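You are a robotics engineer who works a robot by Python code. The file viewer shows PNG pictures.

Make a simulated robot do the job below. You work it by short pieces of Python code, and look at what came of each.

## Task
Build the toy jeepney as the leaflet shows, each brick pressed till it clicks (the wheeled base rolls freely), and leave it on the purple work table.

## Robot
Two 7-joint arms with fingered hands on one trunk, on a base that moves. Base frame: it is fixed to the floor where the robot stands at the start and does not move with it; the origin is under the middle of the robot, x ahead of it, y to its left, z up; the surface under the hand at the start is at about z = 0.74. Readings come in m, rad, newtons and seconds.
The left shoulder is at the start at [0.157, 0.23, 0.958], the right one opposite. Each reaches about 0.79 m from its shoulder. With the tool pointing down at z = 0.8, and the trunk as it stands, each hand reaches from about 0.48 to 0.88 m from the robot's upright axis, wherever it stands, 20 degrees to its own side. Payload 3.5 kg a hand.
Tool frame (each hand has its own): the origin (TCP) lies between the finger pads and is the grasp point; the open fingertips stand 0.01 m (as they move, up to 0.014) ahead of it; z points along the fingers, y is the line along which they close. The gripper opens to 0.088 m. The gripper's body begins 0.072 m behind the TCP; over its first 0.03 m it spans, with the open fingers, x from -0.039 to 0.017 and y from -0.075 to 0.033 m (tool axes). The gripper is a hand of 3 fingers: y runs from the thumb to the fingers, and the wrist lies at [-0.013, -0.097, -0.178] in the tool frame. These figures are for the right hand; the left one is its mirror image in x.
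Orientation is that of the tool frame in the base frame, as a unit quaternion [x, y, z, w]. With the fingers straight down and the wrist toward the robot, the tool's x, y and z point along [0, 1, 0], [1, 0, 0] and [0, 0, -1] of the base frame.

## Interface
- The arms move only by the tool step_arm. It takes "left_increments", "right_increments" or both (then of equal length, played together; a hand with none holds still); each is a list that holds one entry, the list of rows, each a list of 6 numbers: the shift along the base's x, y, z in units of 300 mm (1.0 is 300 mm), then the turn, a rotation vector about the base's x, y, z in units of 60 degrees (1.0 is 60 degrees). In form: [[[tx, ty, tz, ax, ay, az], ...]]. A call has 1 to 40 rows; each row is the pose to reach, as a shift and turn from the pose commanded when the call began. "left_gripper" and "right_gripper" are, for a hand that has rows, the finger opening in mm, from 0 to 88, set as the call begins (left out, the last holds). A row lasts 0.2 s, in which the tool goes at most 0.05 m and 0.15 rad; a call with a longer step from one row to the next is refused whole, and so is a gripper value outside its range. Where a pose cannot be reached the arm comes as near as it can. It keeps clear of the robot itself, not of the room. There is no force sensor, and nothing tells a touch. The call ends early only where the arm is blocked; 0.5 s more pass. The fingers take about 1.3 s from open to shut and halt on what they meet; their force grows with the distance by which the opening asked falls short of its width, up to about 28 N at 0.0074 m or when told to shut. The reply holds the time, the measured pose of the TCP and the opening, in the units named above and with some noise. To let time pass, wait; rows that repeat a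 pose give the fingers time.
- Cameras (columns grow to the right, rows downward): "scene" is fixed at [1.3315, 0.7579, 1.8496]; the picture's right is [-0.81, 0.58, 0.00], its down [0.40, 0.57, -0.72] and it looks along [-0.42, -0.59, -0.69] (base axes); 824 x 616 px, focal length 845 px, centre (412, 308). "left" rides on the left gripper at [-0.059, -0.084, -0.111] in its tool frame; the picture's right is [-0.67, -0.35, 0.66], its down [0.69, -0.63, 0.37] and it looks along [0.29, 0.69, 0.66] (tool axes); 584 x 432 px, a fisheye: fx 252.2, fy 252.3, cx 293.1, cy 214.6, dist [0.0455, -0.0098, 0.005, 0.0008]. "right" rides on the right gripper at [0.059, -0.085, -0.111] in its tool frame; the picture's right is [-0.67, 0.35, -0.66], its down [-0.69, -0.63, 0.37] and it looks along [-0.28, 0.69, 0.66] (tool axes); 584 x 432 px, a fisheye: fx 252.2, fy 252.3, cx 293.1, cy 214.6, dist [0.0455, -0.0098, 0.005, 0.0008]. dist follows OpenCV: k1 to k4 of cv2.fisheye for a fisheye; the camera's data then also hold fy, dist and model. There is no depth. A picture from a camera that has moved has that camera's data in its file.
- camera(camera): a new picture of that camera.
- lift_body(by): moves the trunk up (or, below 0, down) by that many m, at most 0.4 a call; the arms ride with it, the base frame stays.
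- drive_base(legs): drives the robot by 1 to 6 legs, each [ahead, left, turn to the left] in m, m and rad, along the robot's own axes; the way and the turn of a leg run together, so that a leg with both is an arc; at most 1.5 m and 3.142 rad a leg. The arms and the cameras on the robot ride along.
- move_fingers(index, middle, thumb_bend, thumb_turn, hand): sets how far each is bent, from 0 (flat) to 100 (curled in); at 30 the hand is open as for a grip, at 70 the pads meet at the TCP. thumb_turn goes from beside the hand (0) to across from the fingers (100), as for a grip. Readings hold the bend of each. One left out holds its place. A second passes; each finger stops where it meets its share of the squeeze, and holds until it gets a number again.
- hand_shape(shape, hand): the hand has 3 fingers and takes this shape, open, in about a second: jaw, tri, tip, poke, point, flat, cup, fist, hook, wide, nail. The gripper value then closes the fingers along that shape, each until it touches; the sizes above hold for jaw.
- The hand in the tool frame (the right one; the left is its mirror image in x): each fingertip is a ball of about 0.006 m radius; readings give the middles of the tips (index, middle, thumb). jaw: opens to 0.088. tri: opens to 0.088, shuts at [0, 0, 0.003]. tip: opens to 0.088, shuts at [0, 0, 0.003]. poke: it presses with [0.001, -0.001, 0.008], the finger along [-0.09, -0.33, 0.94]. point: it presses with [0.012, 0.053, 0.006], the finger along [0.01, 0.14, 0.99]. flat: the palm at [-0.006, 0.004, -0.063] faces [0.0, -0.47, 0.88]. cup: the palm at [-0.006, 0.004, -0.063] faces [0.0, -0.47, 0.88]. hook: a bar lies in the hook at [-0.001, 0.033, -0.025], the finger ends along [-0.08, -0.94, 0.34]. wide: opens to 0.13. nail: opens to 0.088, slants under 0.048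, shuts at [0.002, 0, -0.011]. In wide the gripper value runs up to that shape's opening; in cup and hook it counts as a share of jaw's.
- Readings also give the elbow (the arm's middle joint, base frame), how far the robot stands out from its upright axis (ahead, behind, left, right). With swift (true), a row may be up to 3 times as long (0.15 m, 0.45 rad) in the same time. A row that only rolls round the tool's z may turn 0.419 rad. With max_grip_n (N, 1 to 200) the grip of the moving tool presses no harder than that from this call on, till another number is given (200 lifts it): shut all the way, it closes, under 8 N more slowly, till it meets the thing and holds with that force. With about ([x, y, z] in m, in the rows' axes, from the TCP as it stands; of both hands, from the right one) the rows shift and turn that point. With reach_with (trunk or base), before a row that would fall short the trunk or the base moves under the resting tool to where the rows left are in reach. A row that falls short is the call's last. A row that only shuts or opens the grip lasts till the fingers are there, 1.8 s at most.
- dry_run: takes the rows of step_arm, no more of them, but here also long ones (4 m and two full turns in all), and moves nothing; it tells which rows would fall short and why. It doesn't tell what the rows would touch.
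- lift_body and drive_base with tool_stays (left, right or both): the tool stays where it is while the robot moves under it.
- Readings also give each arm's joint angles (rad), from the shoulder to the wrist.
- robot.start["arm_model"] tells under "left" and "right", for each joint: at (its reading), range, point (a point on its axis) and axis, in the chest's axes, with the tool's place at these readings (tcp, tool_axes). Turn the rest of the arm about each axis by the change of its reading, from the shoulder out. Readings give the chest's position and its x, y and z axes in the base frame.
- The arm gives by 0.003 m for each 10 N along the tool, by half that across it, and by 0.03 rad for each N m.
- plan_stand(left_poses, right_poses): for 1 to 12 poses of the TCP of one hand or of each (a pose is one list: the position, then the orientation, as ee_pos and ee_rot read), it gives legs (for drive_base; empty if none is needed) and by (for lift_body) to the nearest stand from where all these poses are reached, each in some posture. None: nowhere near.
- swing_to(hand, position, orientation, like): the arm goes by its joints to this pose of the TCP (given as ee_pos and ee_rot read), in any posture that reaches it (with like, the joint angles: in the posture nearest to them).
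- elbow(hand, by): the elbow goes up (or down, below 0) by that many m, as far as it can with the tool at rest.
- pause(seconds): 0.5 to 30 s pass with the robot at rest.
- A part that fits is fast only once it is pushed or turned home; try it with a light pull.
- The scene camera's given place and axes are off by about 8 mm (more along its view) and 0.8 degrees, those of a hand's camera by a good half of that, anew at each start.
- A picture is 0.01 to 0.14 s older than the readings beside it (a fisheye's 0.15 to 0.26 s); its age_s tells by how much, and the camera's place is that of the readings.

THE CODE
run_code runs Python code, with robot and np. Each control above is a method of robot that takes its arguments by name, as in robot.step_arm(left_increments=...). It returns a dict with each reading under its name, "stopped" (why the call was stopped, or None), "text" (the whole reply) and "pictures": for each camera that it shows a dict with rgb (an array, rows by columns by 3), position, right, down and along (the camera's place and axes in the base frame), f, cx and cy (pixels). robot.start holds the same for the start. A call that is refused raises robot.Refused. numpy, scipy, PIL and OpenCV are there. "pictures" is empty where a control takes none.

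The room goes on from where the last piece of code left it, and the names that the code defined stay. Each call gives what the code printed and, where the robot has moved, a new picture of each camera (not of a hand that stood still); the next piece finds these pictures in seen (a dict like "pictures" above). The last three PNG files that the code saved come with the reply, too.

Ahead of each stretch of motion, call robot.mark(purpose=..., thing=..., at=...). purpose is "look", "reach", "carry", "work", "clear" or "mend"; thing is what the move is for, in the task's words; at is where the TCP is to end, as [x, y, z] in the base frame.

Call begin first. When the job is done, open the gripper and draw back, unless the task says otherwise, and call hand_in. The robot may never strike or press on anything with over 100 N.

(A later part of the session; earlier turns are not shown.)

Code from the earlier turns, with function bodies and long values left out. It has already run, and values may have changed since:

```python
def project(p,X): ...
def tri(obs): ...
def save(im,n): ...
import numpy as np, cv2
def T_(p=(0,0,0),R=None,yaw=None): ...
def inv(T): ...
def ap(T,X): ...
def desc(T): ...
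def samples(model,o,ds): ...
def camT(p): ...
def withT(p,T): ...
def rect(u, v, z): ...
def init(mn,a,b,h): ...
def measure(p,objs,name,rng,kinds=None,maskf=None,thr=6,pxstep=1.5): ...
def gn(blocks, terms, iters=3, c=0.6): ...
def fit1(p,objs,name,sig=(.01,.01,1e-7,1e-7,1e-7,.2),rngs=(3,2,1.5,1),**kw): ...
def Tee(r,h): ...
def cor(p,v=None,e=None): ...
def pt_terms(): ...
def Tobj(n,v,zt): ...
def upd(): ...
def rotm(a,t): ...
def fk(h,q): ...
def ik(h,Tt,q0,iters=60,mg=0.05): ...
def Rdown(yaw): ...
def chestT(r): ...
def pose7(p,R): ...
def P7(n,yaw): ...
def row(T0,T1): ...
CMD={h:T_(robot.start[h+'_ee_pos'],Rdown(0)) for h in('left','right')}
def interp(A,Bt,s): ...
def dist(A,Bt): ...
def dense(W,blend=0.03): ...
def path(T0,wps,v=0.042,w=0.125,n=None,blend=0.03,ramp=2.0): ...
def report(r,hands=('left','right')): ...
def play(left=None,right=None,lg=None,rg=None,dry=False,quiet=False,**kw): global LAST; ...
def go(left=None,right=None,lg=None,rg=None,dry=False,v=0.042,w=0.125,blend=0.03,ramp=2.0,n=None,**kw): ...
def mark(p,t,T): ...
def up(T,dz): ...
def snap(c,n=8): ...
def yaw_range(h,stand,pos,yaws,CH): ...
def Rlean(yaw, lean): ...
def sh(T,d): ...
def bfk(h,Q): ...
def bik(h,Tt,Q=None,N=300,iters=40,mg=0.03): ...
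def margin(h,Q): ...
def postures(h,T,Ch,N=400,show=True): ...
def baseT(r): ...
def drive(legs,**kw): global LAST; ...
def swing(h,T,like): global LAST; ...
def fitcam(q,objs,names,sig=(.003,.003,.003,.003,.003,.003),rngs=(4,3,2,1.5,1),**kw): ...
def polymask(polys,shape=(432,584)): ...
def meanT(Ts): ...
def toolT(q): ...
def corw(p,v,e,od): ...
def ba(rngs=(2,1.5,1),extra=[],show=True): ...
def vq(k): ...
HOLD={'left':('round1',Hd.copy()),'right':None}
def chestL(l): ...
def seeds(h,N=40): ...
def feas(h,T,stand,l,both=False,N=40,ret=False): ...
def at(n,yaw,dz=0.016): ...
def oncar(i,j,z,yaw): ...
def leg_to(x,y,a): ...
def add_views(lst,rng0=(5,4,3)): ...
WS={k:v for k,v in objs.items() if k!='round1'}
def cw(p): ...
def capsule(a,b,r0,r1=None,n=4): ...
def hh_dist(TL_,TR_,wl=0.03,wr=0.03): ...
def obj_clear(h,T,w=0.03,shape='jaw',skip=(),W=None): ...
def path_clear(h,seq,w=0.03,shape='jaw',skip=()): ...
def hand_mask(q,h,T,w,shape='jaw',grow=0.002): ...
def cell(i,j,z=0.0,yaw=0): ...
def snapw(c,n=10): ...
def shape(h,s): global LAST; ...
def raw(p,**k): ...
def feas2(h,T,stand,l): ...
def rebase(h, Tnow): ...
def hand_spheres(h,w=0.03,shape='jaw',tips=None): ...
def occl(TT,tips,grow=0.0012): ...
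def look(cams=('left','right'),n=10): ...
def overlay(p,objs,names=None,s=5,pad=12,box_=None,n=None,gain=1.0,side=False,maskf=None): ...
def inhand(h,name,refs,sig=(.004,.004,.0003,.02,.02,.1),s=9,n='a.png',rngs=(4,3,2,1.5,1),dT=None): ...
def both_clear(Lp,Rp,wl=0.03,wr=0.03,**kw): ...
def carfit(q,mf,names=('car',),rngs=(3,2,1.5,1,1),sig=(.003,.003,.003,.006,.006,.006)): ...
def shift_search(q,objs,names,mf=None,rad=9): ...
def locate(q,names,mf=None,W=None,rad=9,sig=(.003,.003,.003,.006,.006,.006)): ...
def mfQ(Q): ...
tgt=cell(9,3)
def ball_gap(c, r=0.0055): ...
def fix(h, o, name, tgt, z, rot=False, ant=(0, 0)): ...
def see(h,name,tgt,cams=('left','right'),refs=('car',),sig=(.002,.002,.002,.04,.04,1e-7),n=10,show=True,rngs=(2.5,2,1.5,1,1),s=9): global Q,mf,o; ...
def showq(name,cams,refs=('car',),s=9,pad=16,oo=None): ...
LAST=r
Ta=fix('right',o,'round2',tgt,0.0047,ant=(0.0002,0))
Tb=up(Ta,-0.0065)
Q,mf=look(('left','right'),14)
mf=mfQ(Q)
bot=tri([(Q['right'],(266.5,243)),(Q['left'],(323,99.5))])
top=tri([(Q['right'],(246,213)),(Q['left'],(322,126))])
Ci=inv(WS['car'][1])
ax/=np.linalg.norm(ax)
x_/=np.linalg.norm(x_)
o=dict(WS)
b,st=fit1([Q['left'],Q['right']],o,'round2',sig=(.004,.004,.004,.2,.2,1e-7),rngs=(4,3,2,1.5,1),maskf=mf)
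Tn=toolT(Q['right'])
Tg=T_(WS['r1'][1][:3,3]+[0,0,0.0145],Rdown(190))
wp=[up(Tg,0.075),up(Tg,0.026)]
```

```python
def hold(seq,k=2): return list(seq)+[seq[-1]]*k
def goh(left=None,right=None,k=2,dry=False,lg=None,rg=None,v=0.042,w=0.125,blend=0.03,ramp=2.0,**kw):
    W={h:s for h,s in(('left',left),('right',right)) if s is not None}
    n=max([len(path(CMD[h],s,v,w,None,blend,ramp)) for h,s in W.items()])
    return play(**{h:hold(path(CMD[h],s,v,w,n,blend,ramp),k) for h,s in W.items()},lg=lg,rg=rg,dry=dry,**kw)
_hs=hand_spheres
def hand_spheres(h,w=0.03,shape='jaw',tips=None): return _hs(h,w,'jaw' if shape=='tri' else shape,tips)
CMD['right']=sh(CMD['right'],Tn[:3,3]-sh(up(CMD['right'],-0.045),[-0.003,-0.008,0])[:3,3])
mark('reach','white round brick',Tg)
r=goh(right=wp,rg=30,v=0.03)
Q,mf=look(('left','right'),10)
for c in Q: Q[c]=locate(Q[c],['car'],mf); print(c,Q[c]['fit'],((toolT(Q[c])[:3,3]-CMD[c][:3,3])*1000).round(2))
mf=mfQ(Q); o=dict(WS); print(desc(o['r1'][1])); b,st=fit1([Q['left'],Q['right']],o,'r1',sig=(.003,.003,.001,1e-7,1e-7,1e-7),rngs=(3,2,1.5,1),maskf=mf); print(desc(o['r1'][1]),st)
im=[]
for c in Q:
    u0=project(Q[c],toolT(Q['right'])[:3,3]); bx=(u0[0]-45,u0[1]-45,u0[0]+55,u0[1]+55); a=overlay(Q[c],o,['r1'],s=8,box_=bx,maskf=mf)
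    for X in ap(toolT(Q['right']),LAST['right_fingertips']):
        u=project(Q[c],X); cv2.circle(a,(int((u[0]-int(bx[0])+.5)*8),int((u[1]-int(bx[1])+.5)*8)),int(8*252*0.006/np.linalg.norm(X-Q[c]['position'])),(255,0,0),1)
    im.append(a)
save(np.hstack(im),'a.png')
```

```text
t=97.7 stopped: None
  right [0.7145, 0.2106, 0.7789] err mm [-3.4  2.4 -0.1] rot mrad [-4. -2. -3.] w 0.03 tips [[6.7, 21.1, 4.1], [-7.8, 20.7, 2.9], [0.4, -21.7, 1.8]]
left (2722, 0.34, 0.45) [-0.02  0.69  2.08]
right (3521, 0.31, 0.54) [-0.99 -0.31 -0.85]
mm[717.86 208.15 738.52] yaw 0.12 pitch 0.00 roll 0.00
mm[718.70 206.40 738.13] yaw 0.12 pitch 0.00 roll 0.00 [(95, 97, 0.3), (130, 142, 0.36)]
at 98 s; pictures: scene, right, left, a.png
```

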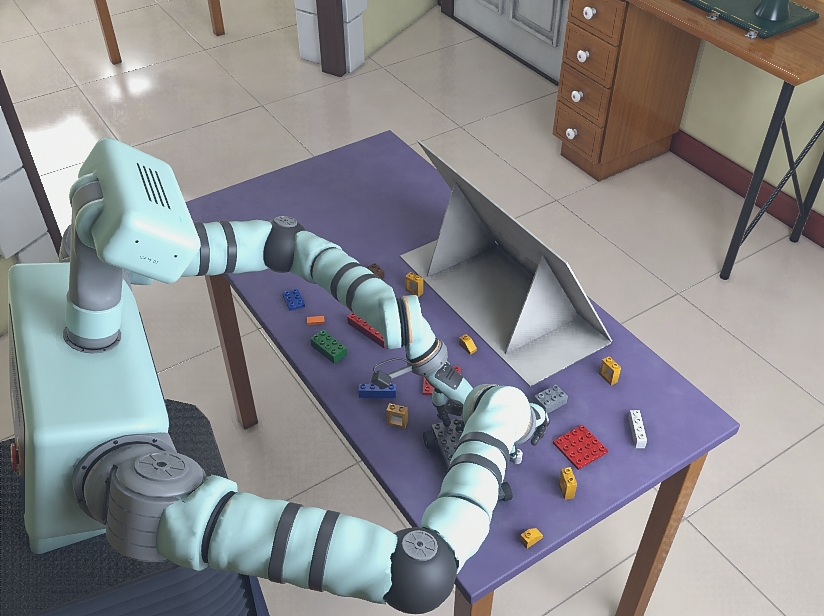

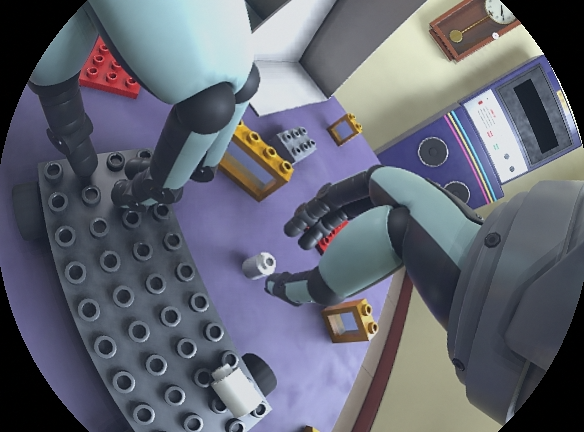

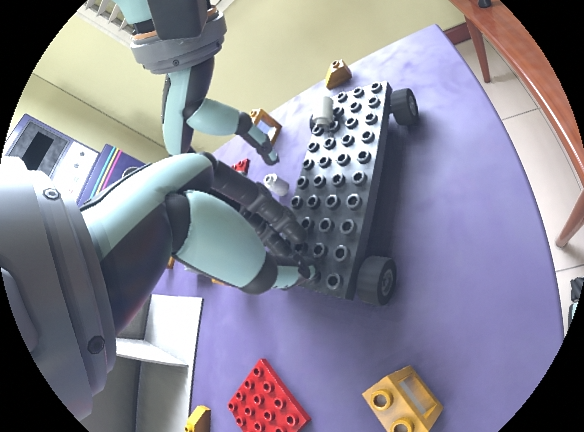

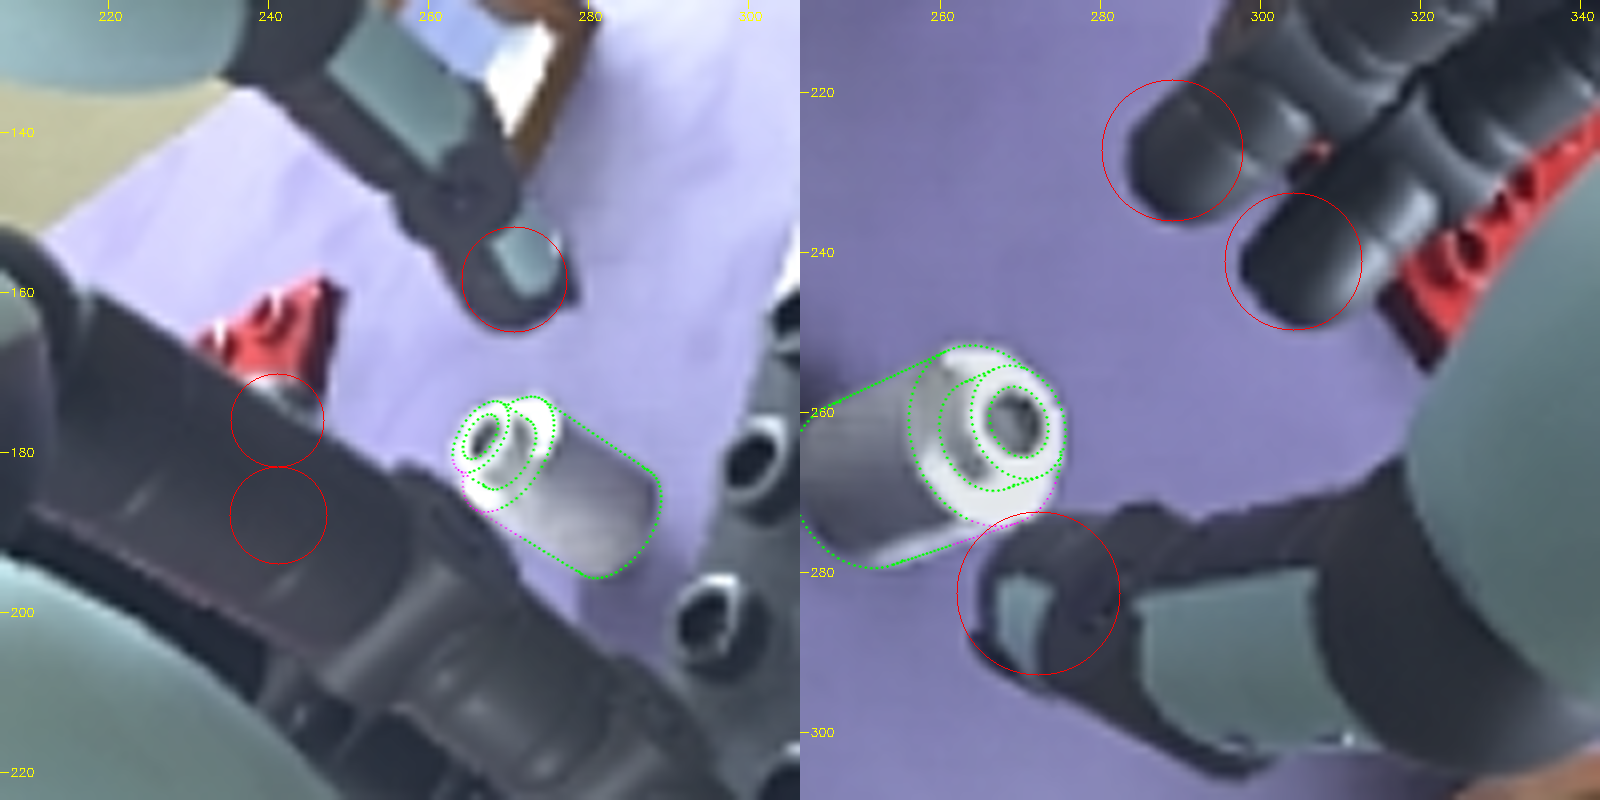

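```python
def toward(h,Tn,Tw):
    return T_(CMD[h][:3,3]+Tw[:3,3]-Tn[:3,3],Tw[:3,:3]@Tn[:3,:3].T@CMD[h][:3,:3])
WS['r1']=o['r1']; Tn=toolT(Q['right']); R=Tn[:3,:3]
Tw=T_(WS['r1'][1][:3,3]-Rdown(190)@[-0.0008,0.0005,0.016],Rdown(190)); Tg=toward('right',Tn,Tw)
r=goh(right=[up(Tg,0.012),Tg],v=0.012,blend=0.008,k=0,ramp=1.5)
r=play(right=[Tg]*3,rg=6,max_grip_n=12)
def pickfit(h,name,cams,refs,sig=(.003,.003,.0003,.03,.03,.06),s=9,rngs=(3,2,1.5,1,1)):
    global Q,mf,o
    Q,mf=look(cams,10)
    for c in cams:
        if c in CMD: Q[c]=locate(Q[c],refs[c] if isinstance(refs,dict) else refs,mf); print(c,Q[c]['fit'],'seen-cmd',((toolT(Q[c])[:3,3]-CMD[c][:3,3])*1000).round(2))
    mf=mfQ(Q); o=dict(WS); b,st=fit1([Q[c] for c in cams],o,name,sig=sig,rngs=rngs,maskf=mf)
    HOLD[h]=(name,inv(toolT(Q[h]))@o[name][1]); print('moved',desc(inv(WS[name][1])@o[name][1]),st,(b['sd']*1000).round(2),'\nin hand',desc(HOLD[h][1])); showq(name,cams,(),s=s)
pickfit('right','r1',('left','right'),['car'],sig=(.003,.003,.0003,.03,.03,1e-7))
```

```text
t=98.9 stopped: None
  right [0.7169, 0.209, 0.7544] err mm [-3.4  3.  -0.6] rot mrad [-5. -0. -3.] w 0.0301 tips [[6.7, 21.1, 4.1], [-7.8, 20.7, 2.9], [0.4, -21.7, 1.8]]
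t=100.4 stopped: None
  right [0.7168, 0.2091, 0.7546] err mm [-3.5  3.1 -0.4] rot mrad [-5. -0. -3.] w 0.011 tips [[7.8, 10.5, 2.2], [-6.9, 8.6, 1.2], [0.5, -10.5, 2.0]]
left (2726, 0.34, 0.44) seen-cmd [0.14 0.5  1.95]
right (3991, 0.34, 0.51) seen-cmd [-0.22 -0.11 -0.34]
moved mm[-2.25 0.17 0.07] yaw 0.00 pitch -0.38 roll -0.16 [(56, 57, 0.48), (72, 80, 0.3)] [ 0.43  0.25  0.27 14.05 18.18  0.  ] 
in hand mm[-1.31 3.43 16.45] yaw -80.12 pitch 0.59 roll 179.93
at 100 s; pictures: scene, right, a.png, b.png
```

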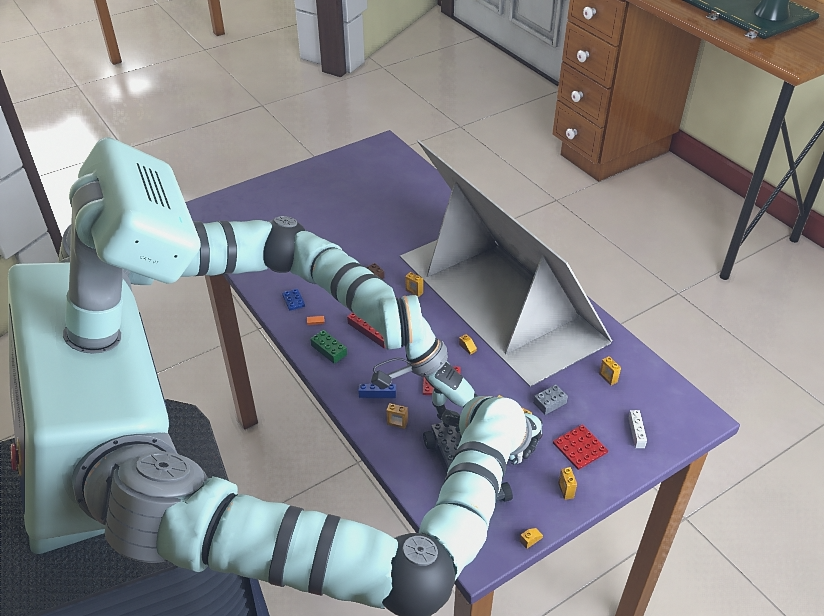

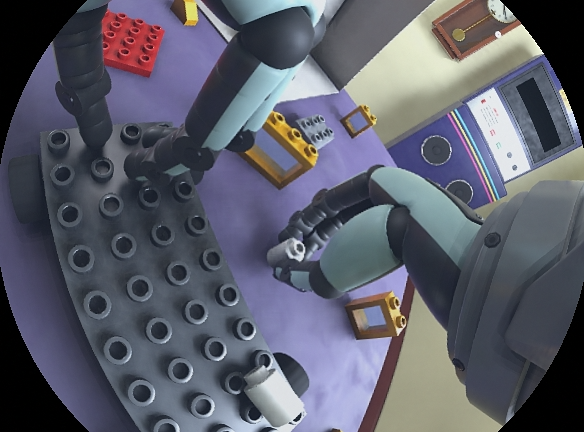

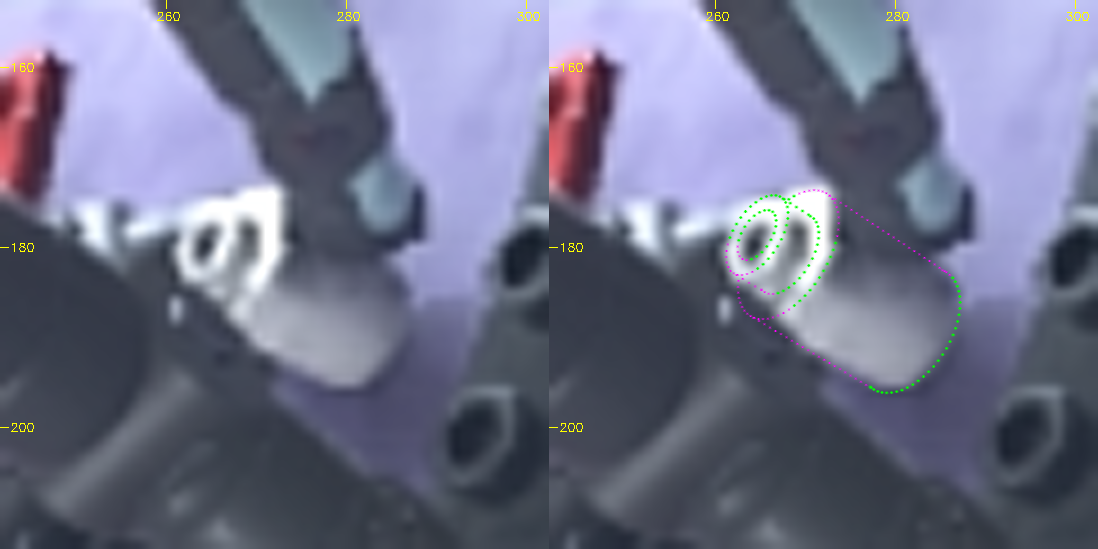

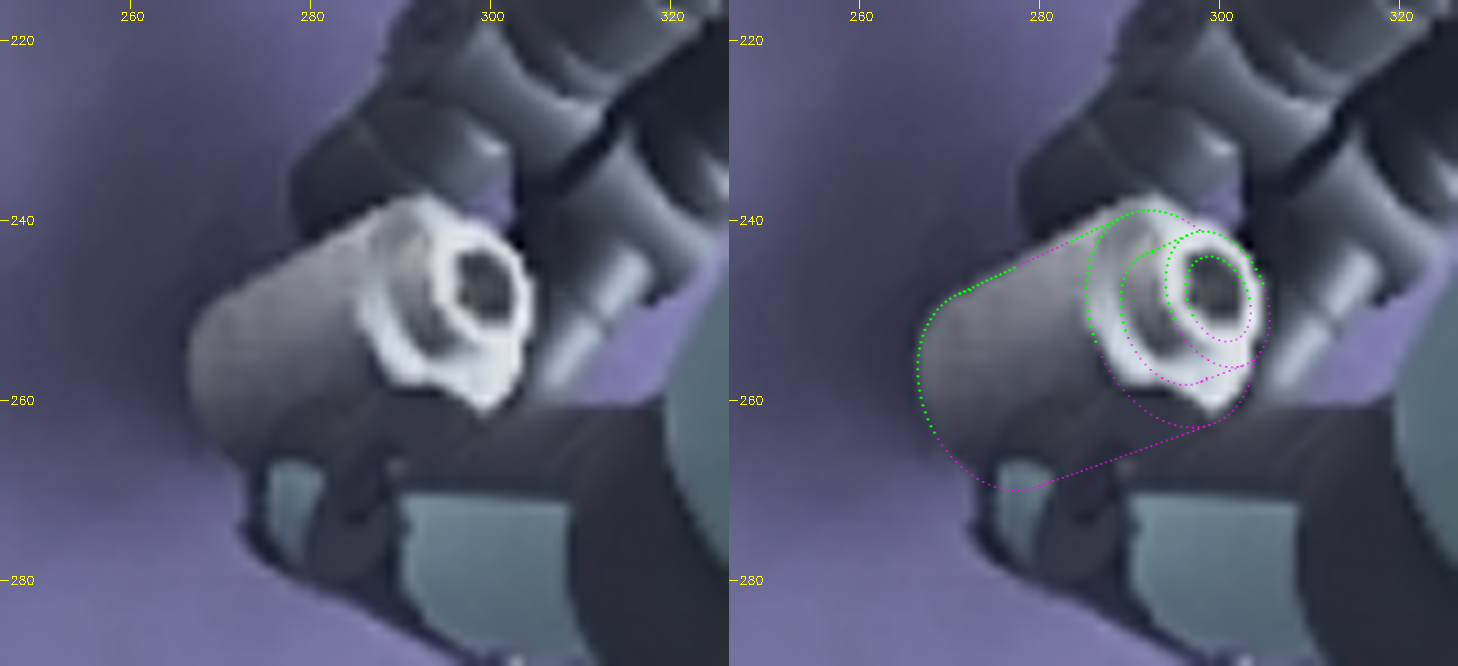

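```python
OFF={h:np.zeros(3) for h in CMD}
def rebase_all():
    for c in Q:
        if c in CMD: CMD[c]=sh(CMD[c],toolT(Q[c])[:3,3]-CMD[c][:3,3])
CMD['right']=sh(CMD['right'],toolT(Q['right'])[:3,3]-CMD['right'][:3,3])
tgt=cell(9,0); Rp=Rdown(180); Tp=T_(cell(9,0,0.0046+0.0035)[:3,3]-Rp@HOLD['right'][1][:3,3],Rp)
wp=[up(CMD['right'],0.075),up(Tp,0.035),Tp]
print(path_clear('right',wp,0.014,'jaw',['r1']),hh_dist(CMD['left'],Tp)); go(right=wp,dry=True)
mark('carry','white round brick',up(Tp,-0.008))
r=goh(right=wp,blend=0.025,v=0.035)
see('right','r1',tgt)
```

```text
[('scr', 17), ('round2', 22), ('car', 23), ('winC', 85)] 0.06825460706776586
every row is in reach
t=102.9 stopped: None
  right [0.8432, 0.2379, 0.7947] err mm [-2.4  4.5  0.5] rot mrad [-7. -1.  1.] w 0.0099 tips [[8.1, 10.9, 4.5], [-6.9, 8.6, 1.2], [0.5, -10.5, 2.0]]
left (2679, 0.32, 0.43) seen-cmd [0.14 0.42 1.98] [-4.5 -2.1  3.2] seen-given [-1.94  0.2  -0.65]
right (2377, 0.35, 0.43) seen-cmd [ 1.38 -0.75  0.58] [-0.8 -4.2  1.1] seen-given [2.48 0.5  0.44]
prior mm[-0.27 -1.62 8.67] yaw -81.46 pitch -0.84 roll -0.08
fit   mm[-0.30 -2.22 8.29] yaw -81.47 pitch -1.27 roll 1.70 [(108, 108, 0.42), (87, 87, 0.25)] [ 0.25  0.22  0.23 12.18 13.46  0.  ]
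in hand mm[-1.09 2.86 16.83] yaw -80.11 pitch 1.02 roll -178.30
at 103 s; pictures: scene, right, a.png, b.png
```

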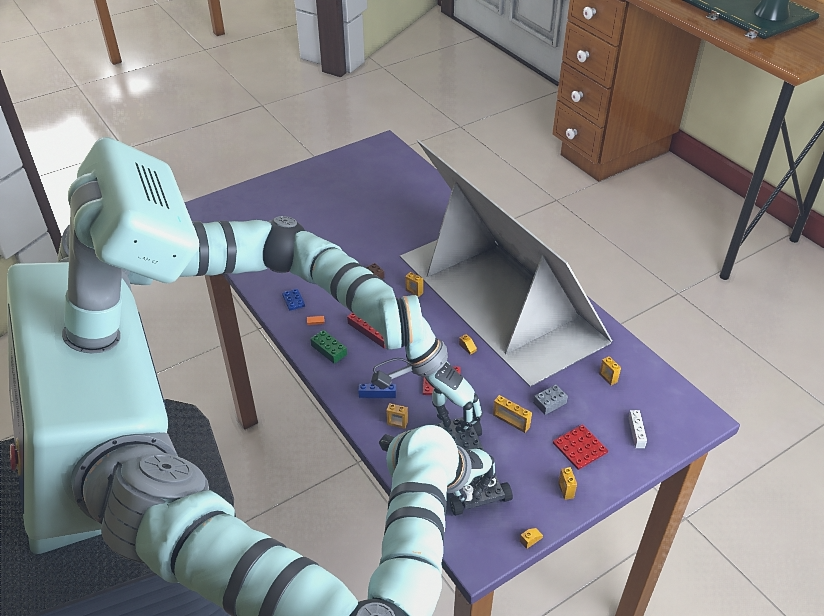

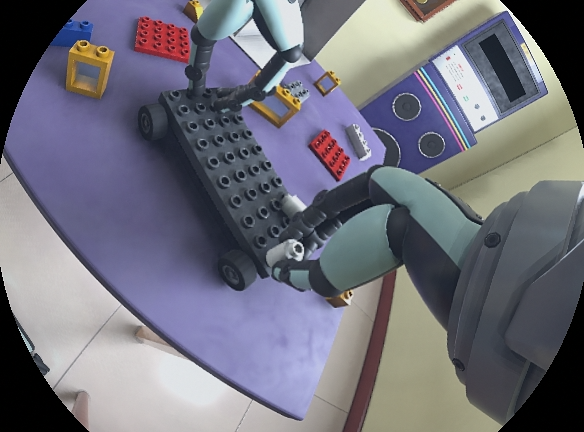

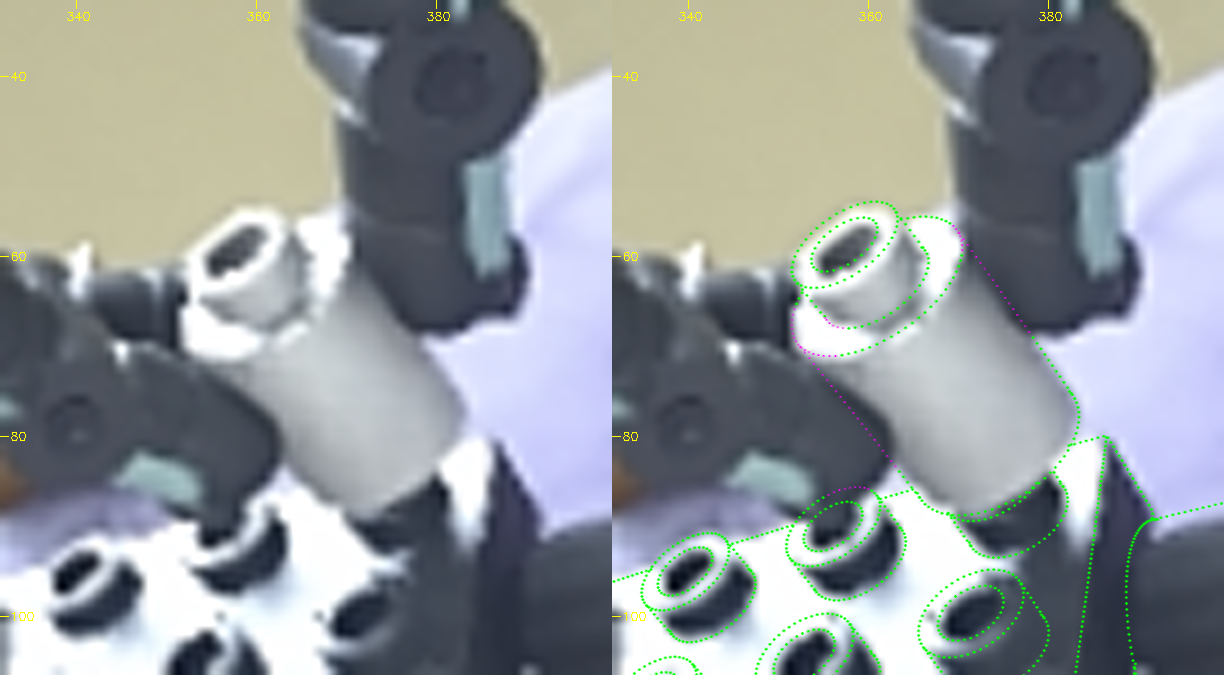

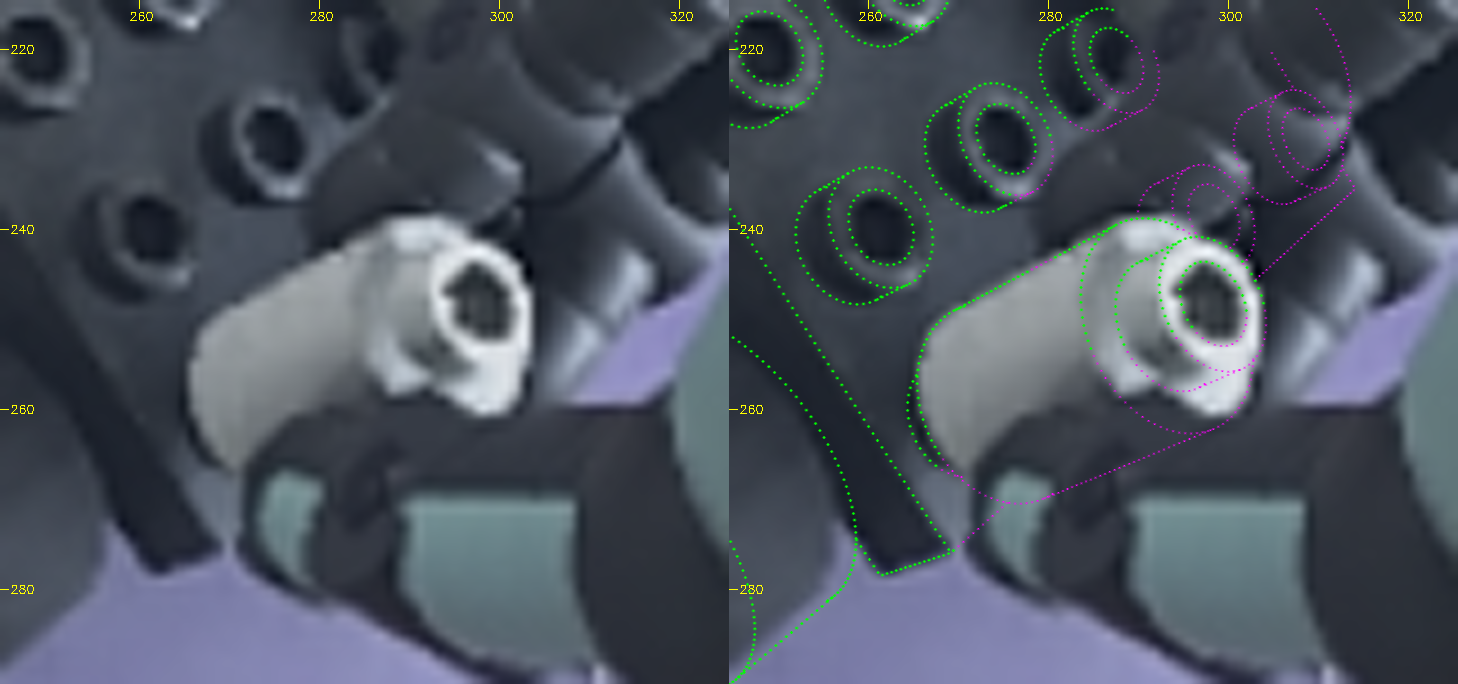

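```python
Ta=fix('right',o,'r1',tgt,0.0062); Tb=up(Ta,-0.0036)
mark('work','white round brick',up(Ta,-0.0062))
r=play(right=[Ta,interp(Ta,Tb,0.3),interp(Ta,Tb,0.65),Tb,Tb,Tb])
see('right','r1',tgt,rngs=(3,2,1.5,1))
```

```text
t=104.4 stopped: None
  right [0.8411, 0.2373, 0.79] err mm [-2.5  2.9  1.5] rot mrad [-7. -1.  1.] w 0.0098 tips [[8.1, 10.9, 4.5], [-6.9, 8.6, 1.2], [1.3, -11.4, 1.6]]
left (2679, 0.33, 0.43) seen-cmd [0.52 0.85 1.99] [-6.1 -2.7  1.3] seen-given [-1.56  0.74 -0.23]
right (2466, 0.34, 0.42) seen-cmd [ 1.48 -0.06  1.16] [-1.6 -4.9 -0.7] seen-given [ 0.88  0.73 -0.59]
prior mm[0.68 0.11 3.17] yaw -81.57 pitch -1.32 roll 1.66
fit   mm[0.17 0.16 3.56] yaw -81.59 pitch -1.83 roll 1.93 [(110, 110, 0.31), (94, 94, 0.16)] [ 0.24  0.21  0.21 11.88 12.44  0.  ]
in hand mm[-0.62 3.06 16.45] yaw -80.10 pitch 1.54 roll -178.03
at 104 s; pictures: scene, right, a.png, b.png
```

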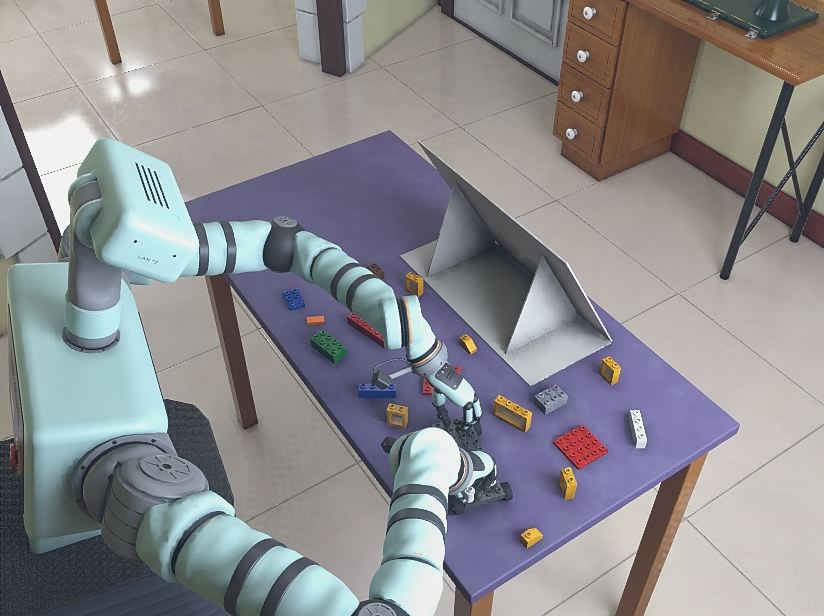

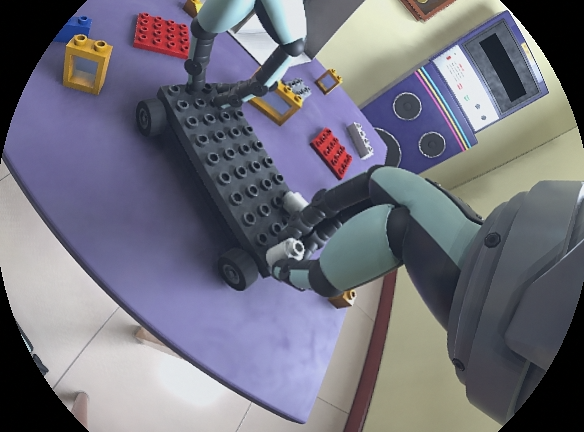

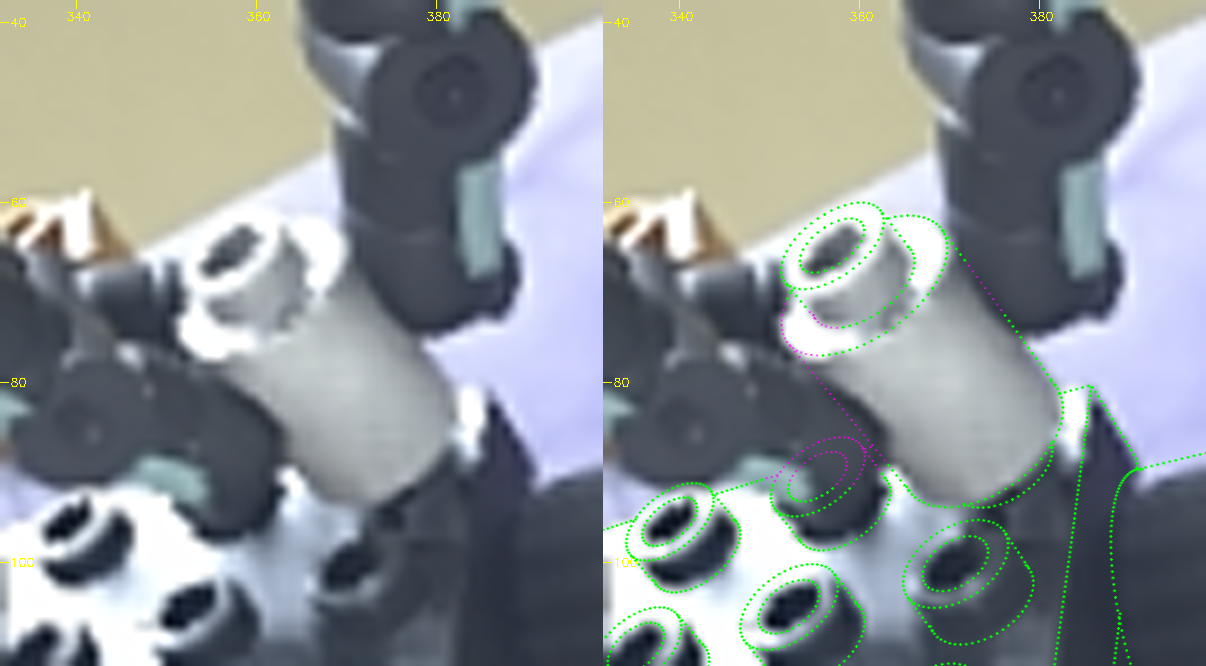

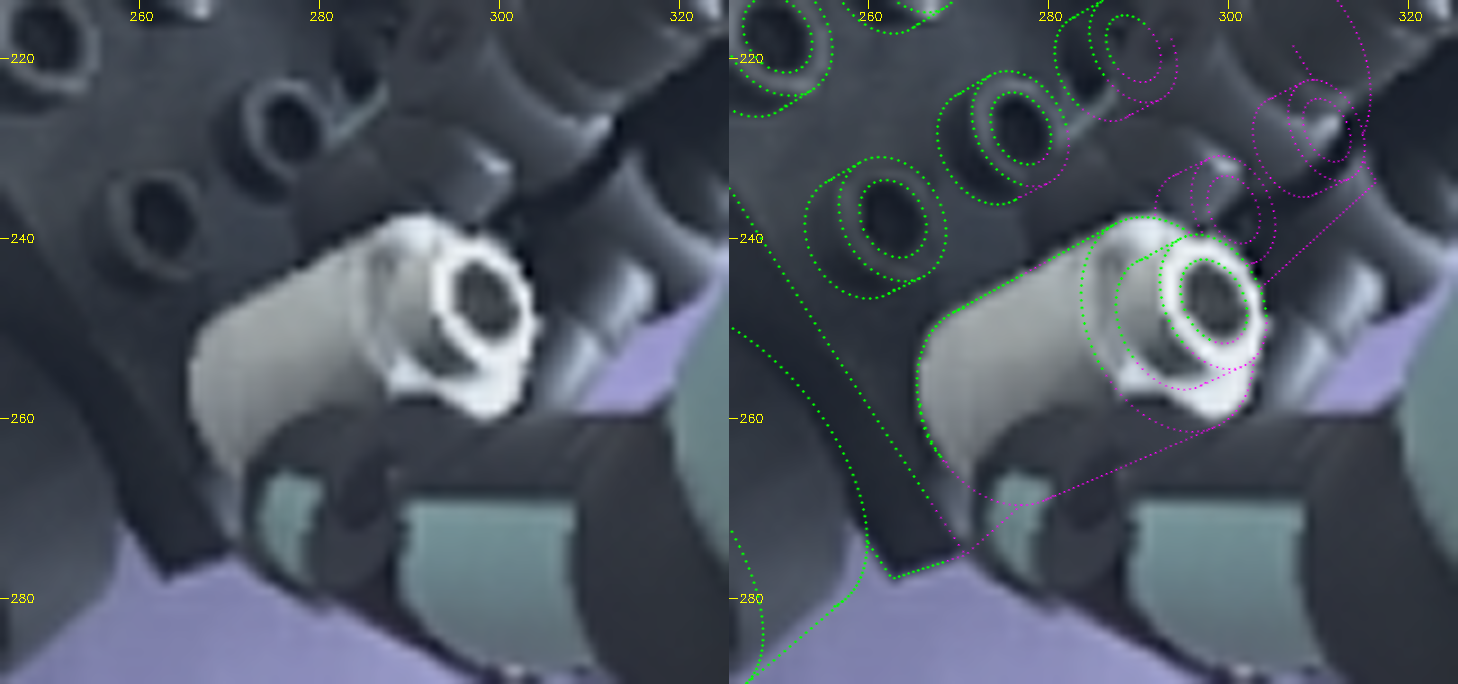

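```python
Ta=CMD['right'].copy(); Tb=up(Ta,-0.004)
r=play(right=[interp(Ta,Tb,s) for s in(0.33,0.66,1,1,1)])
see('right','r1',tgt,rngs=(4,3,2,1.5,1))
```

```text
t=105.7 stopped: None
  right [0.8407, 0.2379, 0.7868] err mm [-2.9  3.5  2.3] rot mrad [-8.  0.  1.] w 0.0096 tips [[6.5, 11.8, 3.1], [-6.6, 8.1, 3.4], [0.5, -11.5, 1.9]]
left (2643, 0.33, 0.44) seen-cmd [-0.1   0.44  2.3 ] [-4.7 -0.9  2.4] seen-given [-1.86  0.52 -0.51]
right (2453, 0.36, 0.41) seen-cmd [ 1.28 -0.52  2.19] [-0.6 -5.3 -1.5] seen-given [ 0.4  -0.41  0.53]
prior mm[-0.31 0.20 0.58] yaw -81.63 pitch -1.84 roll 1.99
fit   mm[0.33 0.44 0.40] yaw -81.66 pitch -2.52 roll 1.64 [(112, 113, 0.31), (87, 90, 0.17)] [ 0.27  0.22  0.22 12.61 13.49  0.  ]
in hand mm[-1.31 3.09 16.63] yaw -80.08 pitch 2.22 roll -178.38
at 106 s; pictures: scene, right, left, a.png, b.png
```

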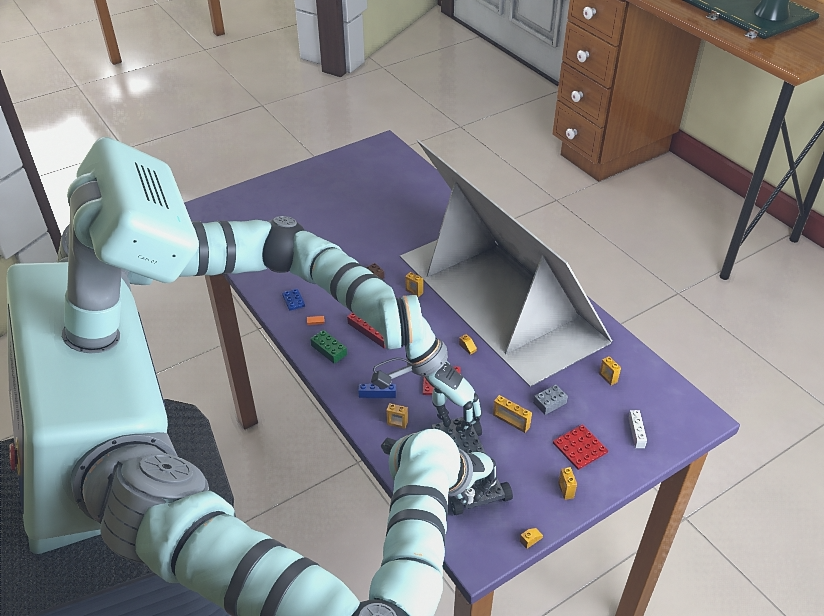

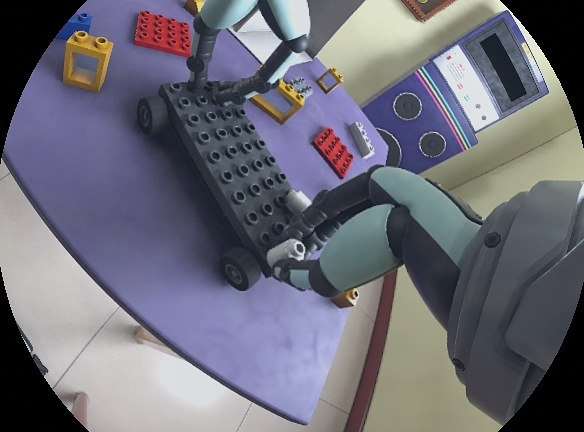

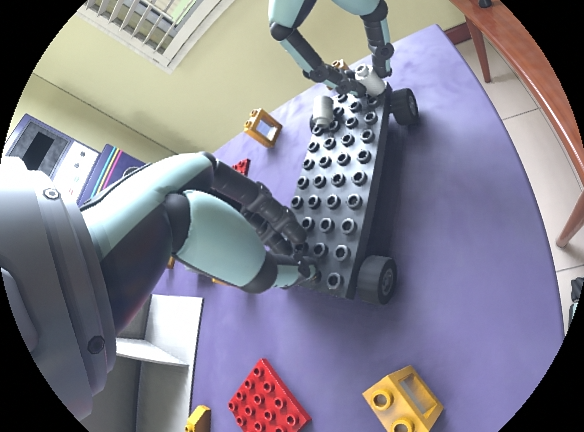

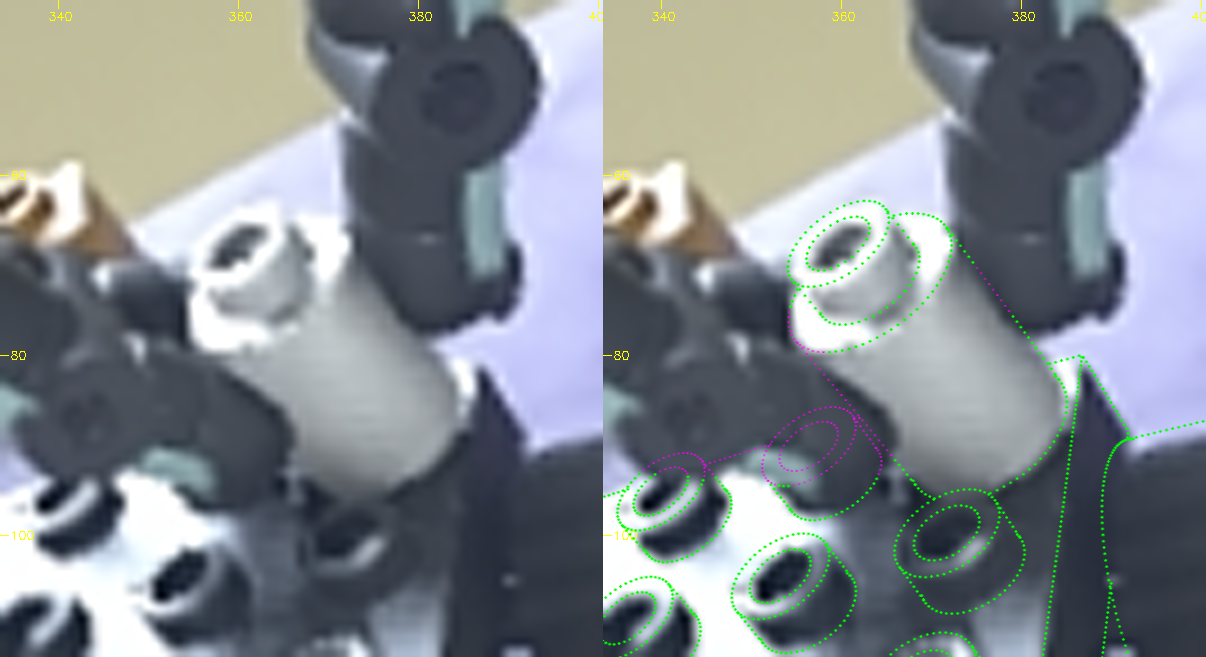

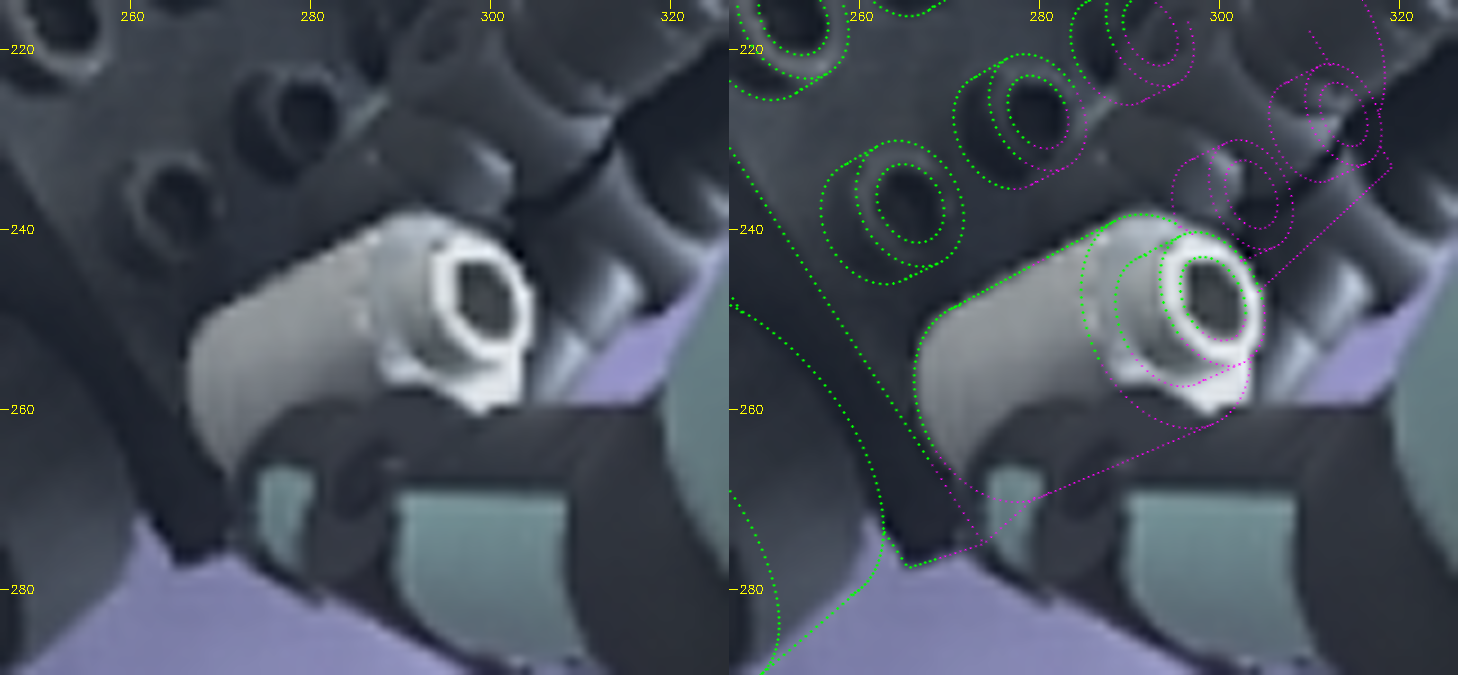

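```python
Ta=CMD['right'].copy(); Tb=up(Ta,-0.003)
r=play(right=[interp(Ta,Tb,s) for s in(0.5,1,1,1)])
see('right','r1',tgt,rngs=(3,2,1.5,1))
```

```text
t=106.7 stopped: None
  right [0.84, 0.2379, 0.7851] err mm [-3.6  3.5  3.6] rot mrad [-7.  1.  3.] w 0.0099 tips [[7.3, 10.0, 3.0], [-6.4, 6.8, 2.8], [0.5, -11.5, 1.9]]
left (2618, 0.32, 0.43) seen-cmd [0.65 0.48 2.17] [-5.4 -2.1  0.7] seen-given [-1.85  0.71 -0.54]
right (2445, 0.37, 0.42) seen-cmd [ 1.5  -0.27  3.97] [-0.6 -1.  -0.9] seen-given [ 0.34 -0.48  0.97]
prior mm[0.61 0.38 -0.80] yaw -81.62 pitch -2.28 roll 1.59
fit   mm[0.24 0.19 -0.32] yaw -81.60 pitch -0.93 roll 0.26 [(86, 86, 0.51), (70, 70, 0.24)] [ 0.4   0.37  0.27 18.34 18.78  0.  ]
in hand mm[-0.89 3.03 16.15] yaw -80.10 pitch 0.87 roll -179.72
at 107 s; pictures: scene, a.png, b.png
```

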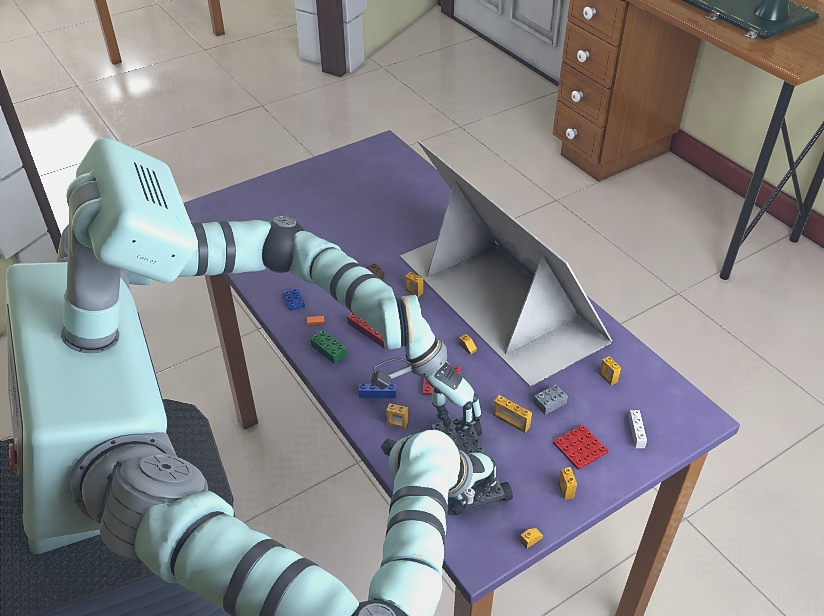

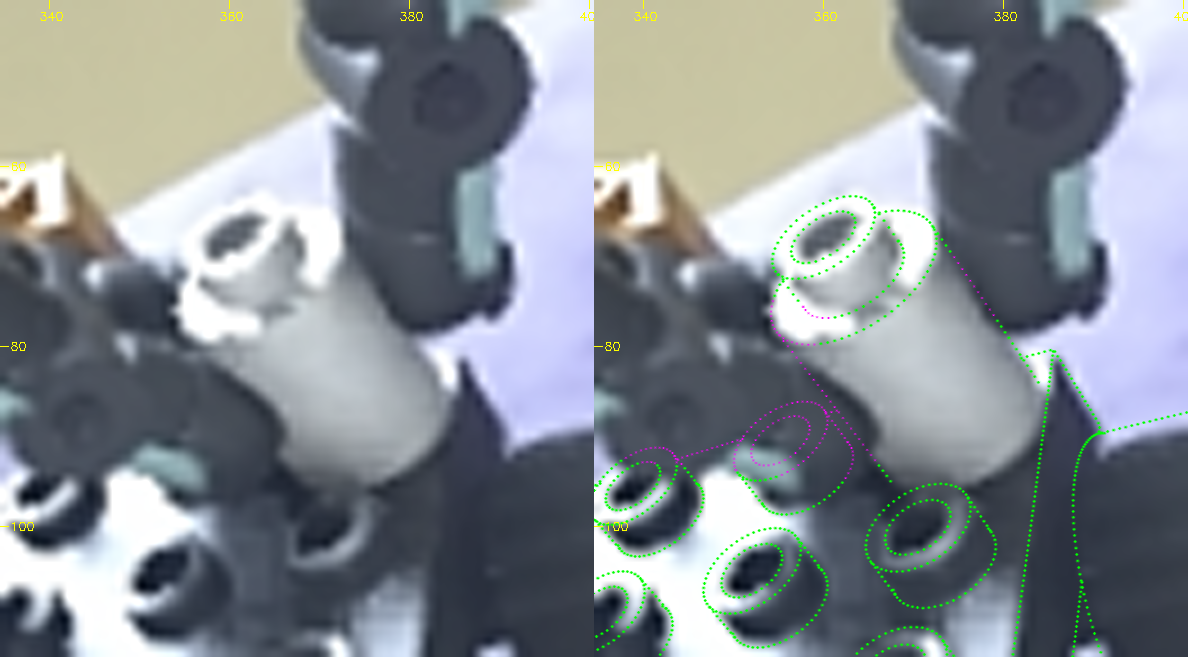

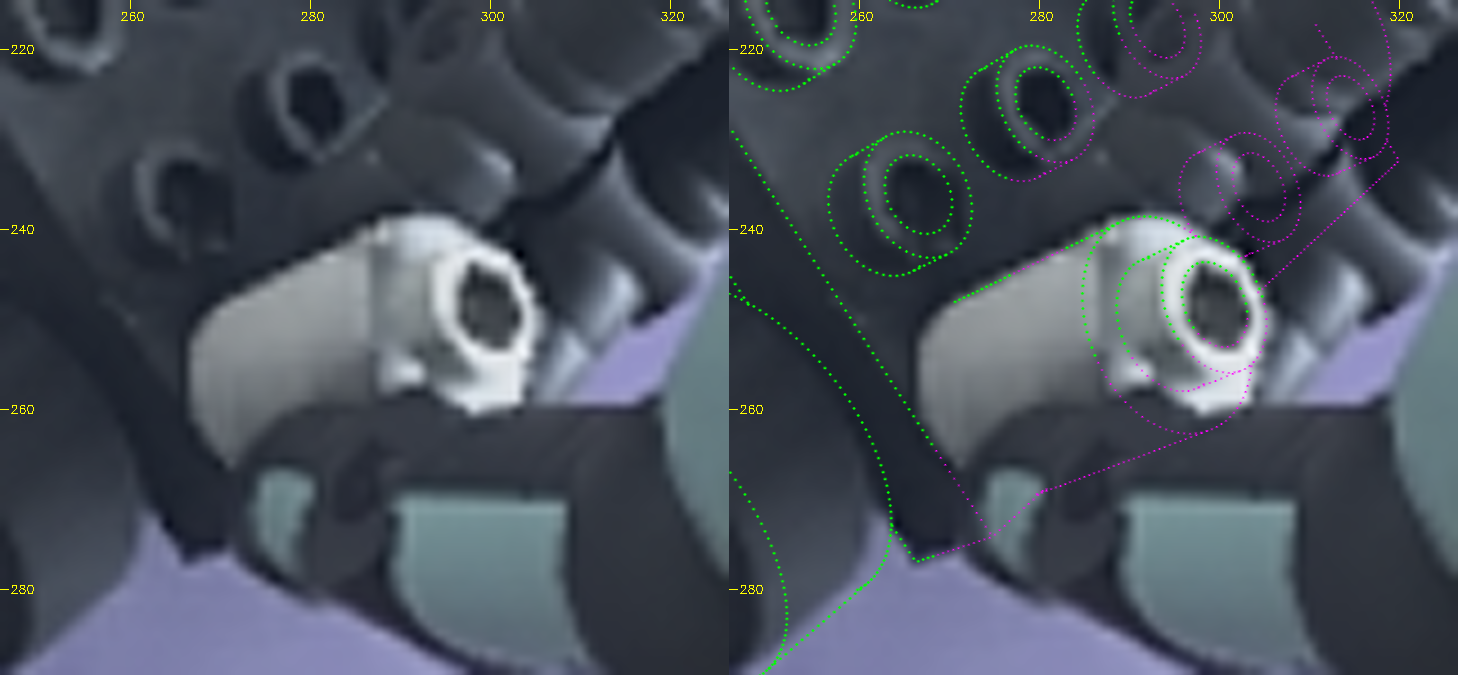

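```python
Ta=CMD['right'].copy(); Tb=up(Ta,0.0056)
r=play(right=[interp(Ta,Tb,s) for s in(0.5,1,1,1)])
see('right','r1',tgt,rngs=(3,2,1.5,1))
qb=locate(Q['right'],['winA','scr','roofB','roofA'],mf,rad=6); print(desc(camT(qb)@inv(camT(Q['right']))@WS['car'][1]))
```

```text
t=107.7 stopped: None
  right [0.8402, 0.2385, 0.7884] err mm [-3.4  4.1  1.3] rot mrad [-6.  0.  0.] w 0.0098 tips [[8.6, 10.1, 3.5], [-7.2, 7.6, 2.4], [0.5, -11.9, 2.4]]
left (2649, 0.33, 0.44) seen-cmd [0.26 0.77 2.02] [-11.9  -0.8  -7.2] seen-given [-1.71  0.68 -0.6 ]
right (2455, 0.36, 0.41) seen-cmd [ 1.31 -0.32 -0.8 ] [-8.2 -3.4 -8.1] seen-given [ 1.69  0.14 -1.65]
prior mm[0.06 0.28 0.49] yaw -82.00 pitch -1.14 roll -0.14
fit   mm[0.29 0.16 0.05] yaw -82.00 pitch -0.07 roll 0.22 [(106, 108, 0.23), (85, 87, 0.18)] [ 0.25  0.22  0.22 12.07 12.86  0.  ]
in hand mm[-1.08 2.84 16.59] yaw -80.11 pitch -0.21 roll -179.35
mm[795.81 176.72 771.07] yaw 72.27 pitch -0.04 roll -0.01
at 108 s; pictures: scene, a.png, b.png
```

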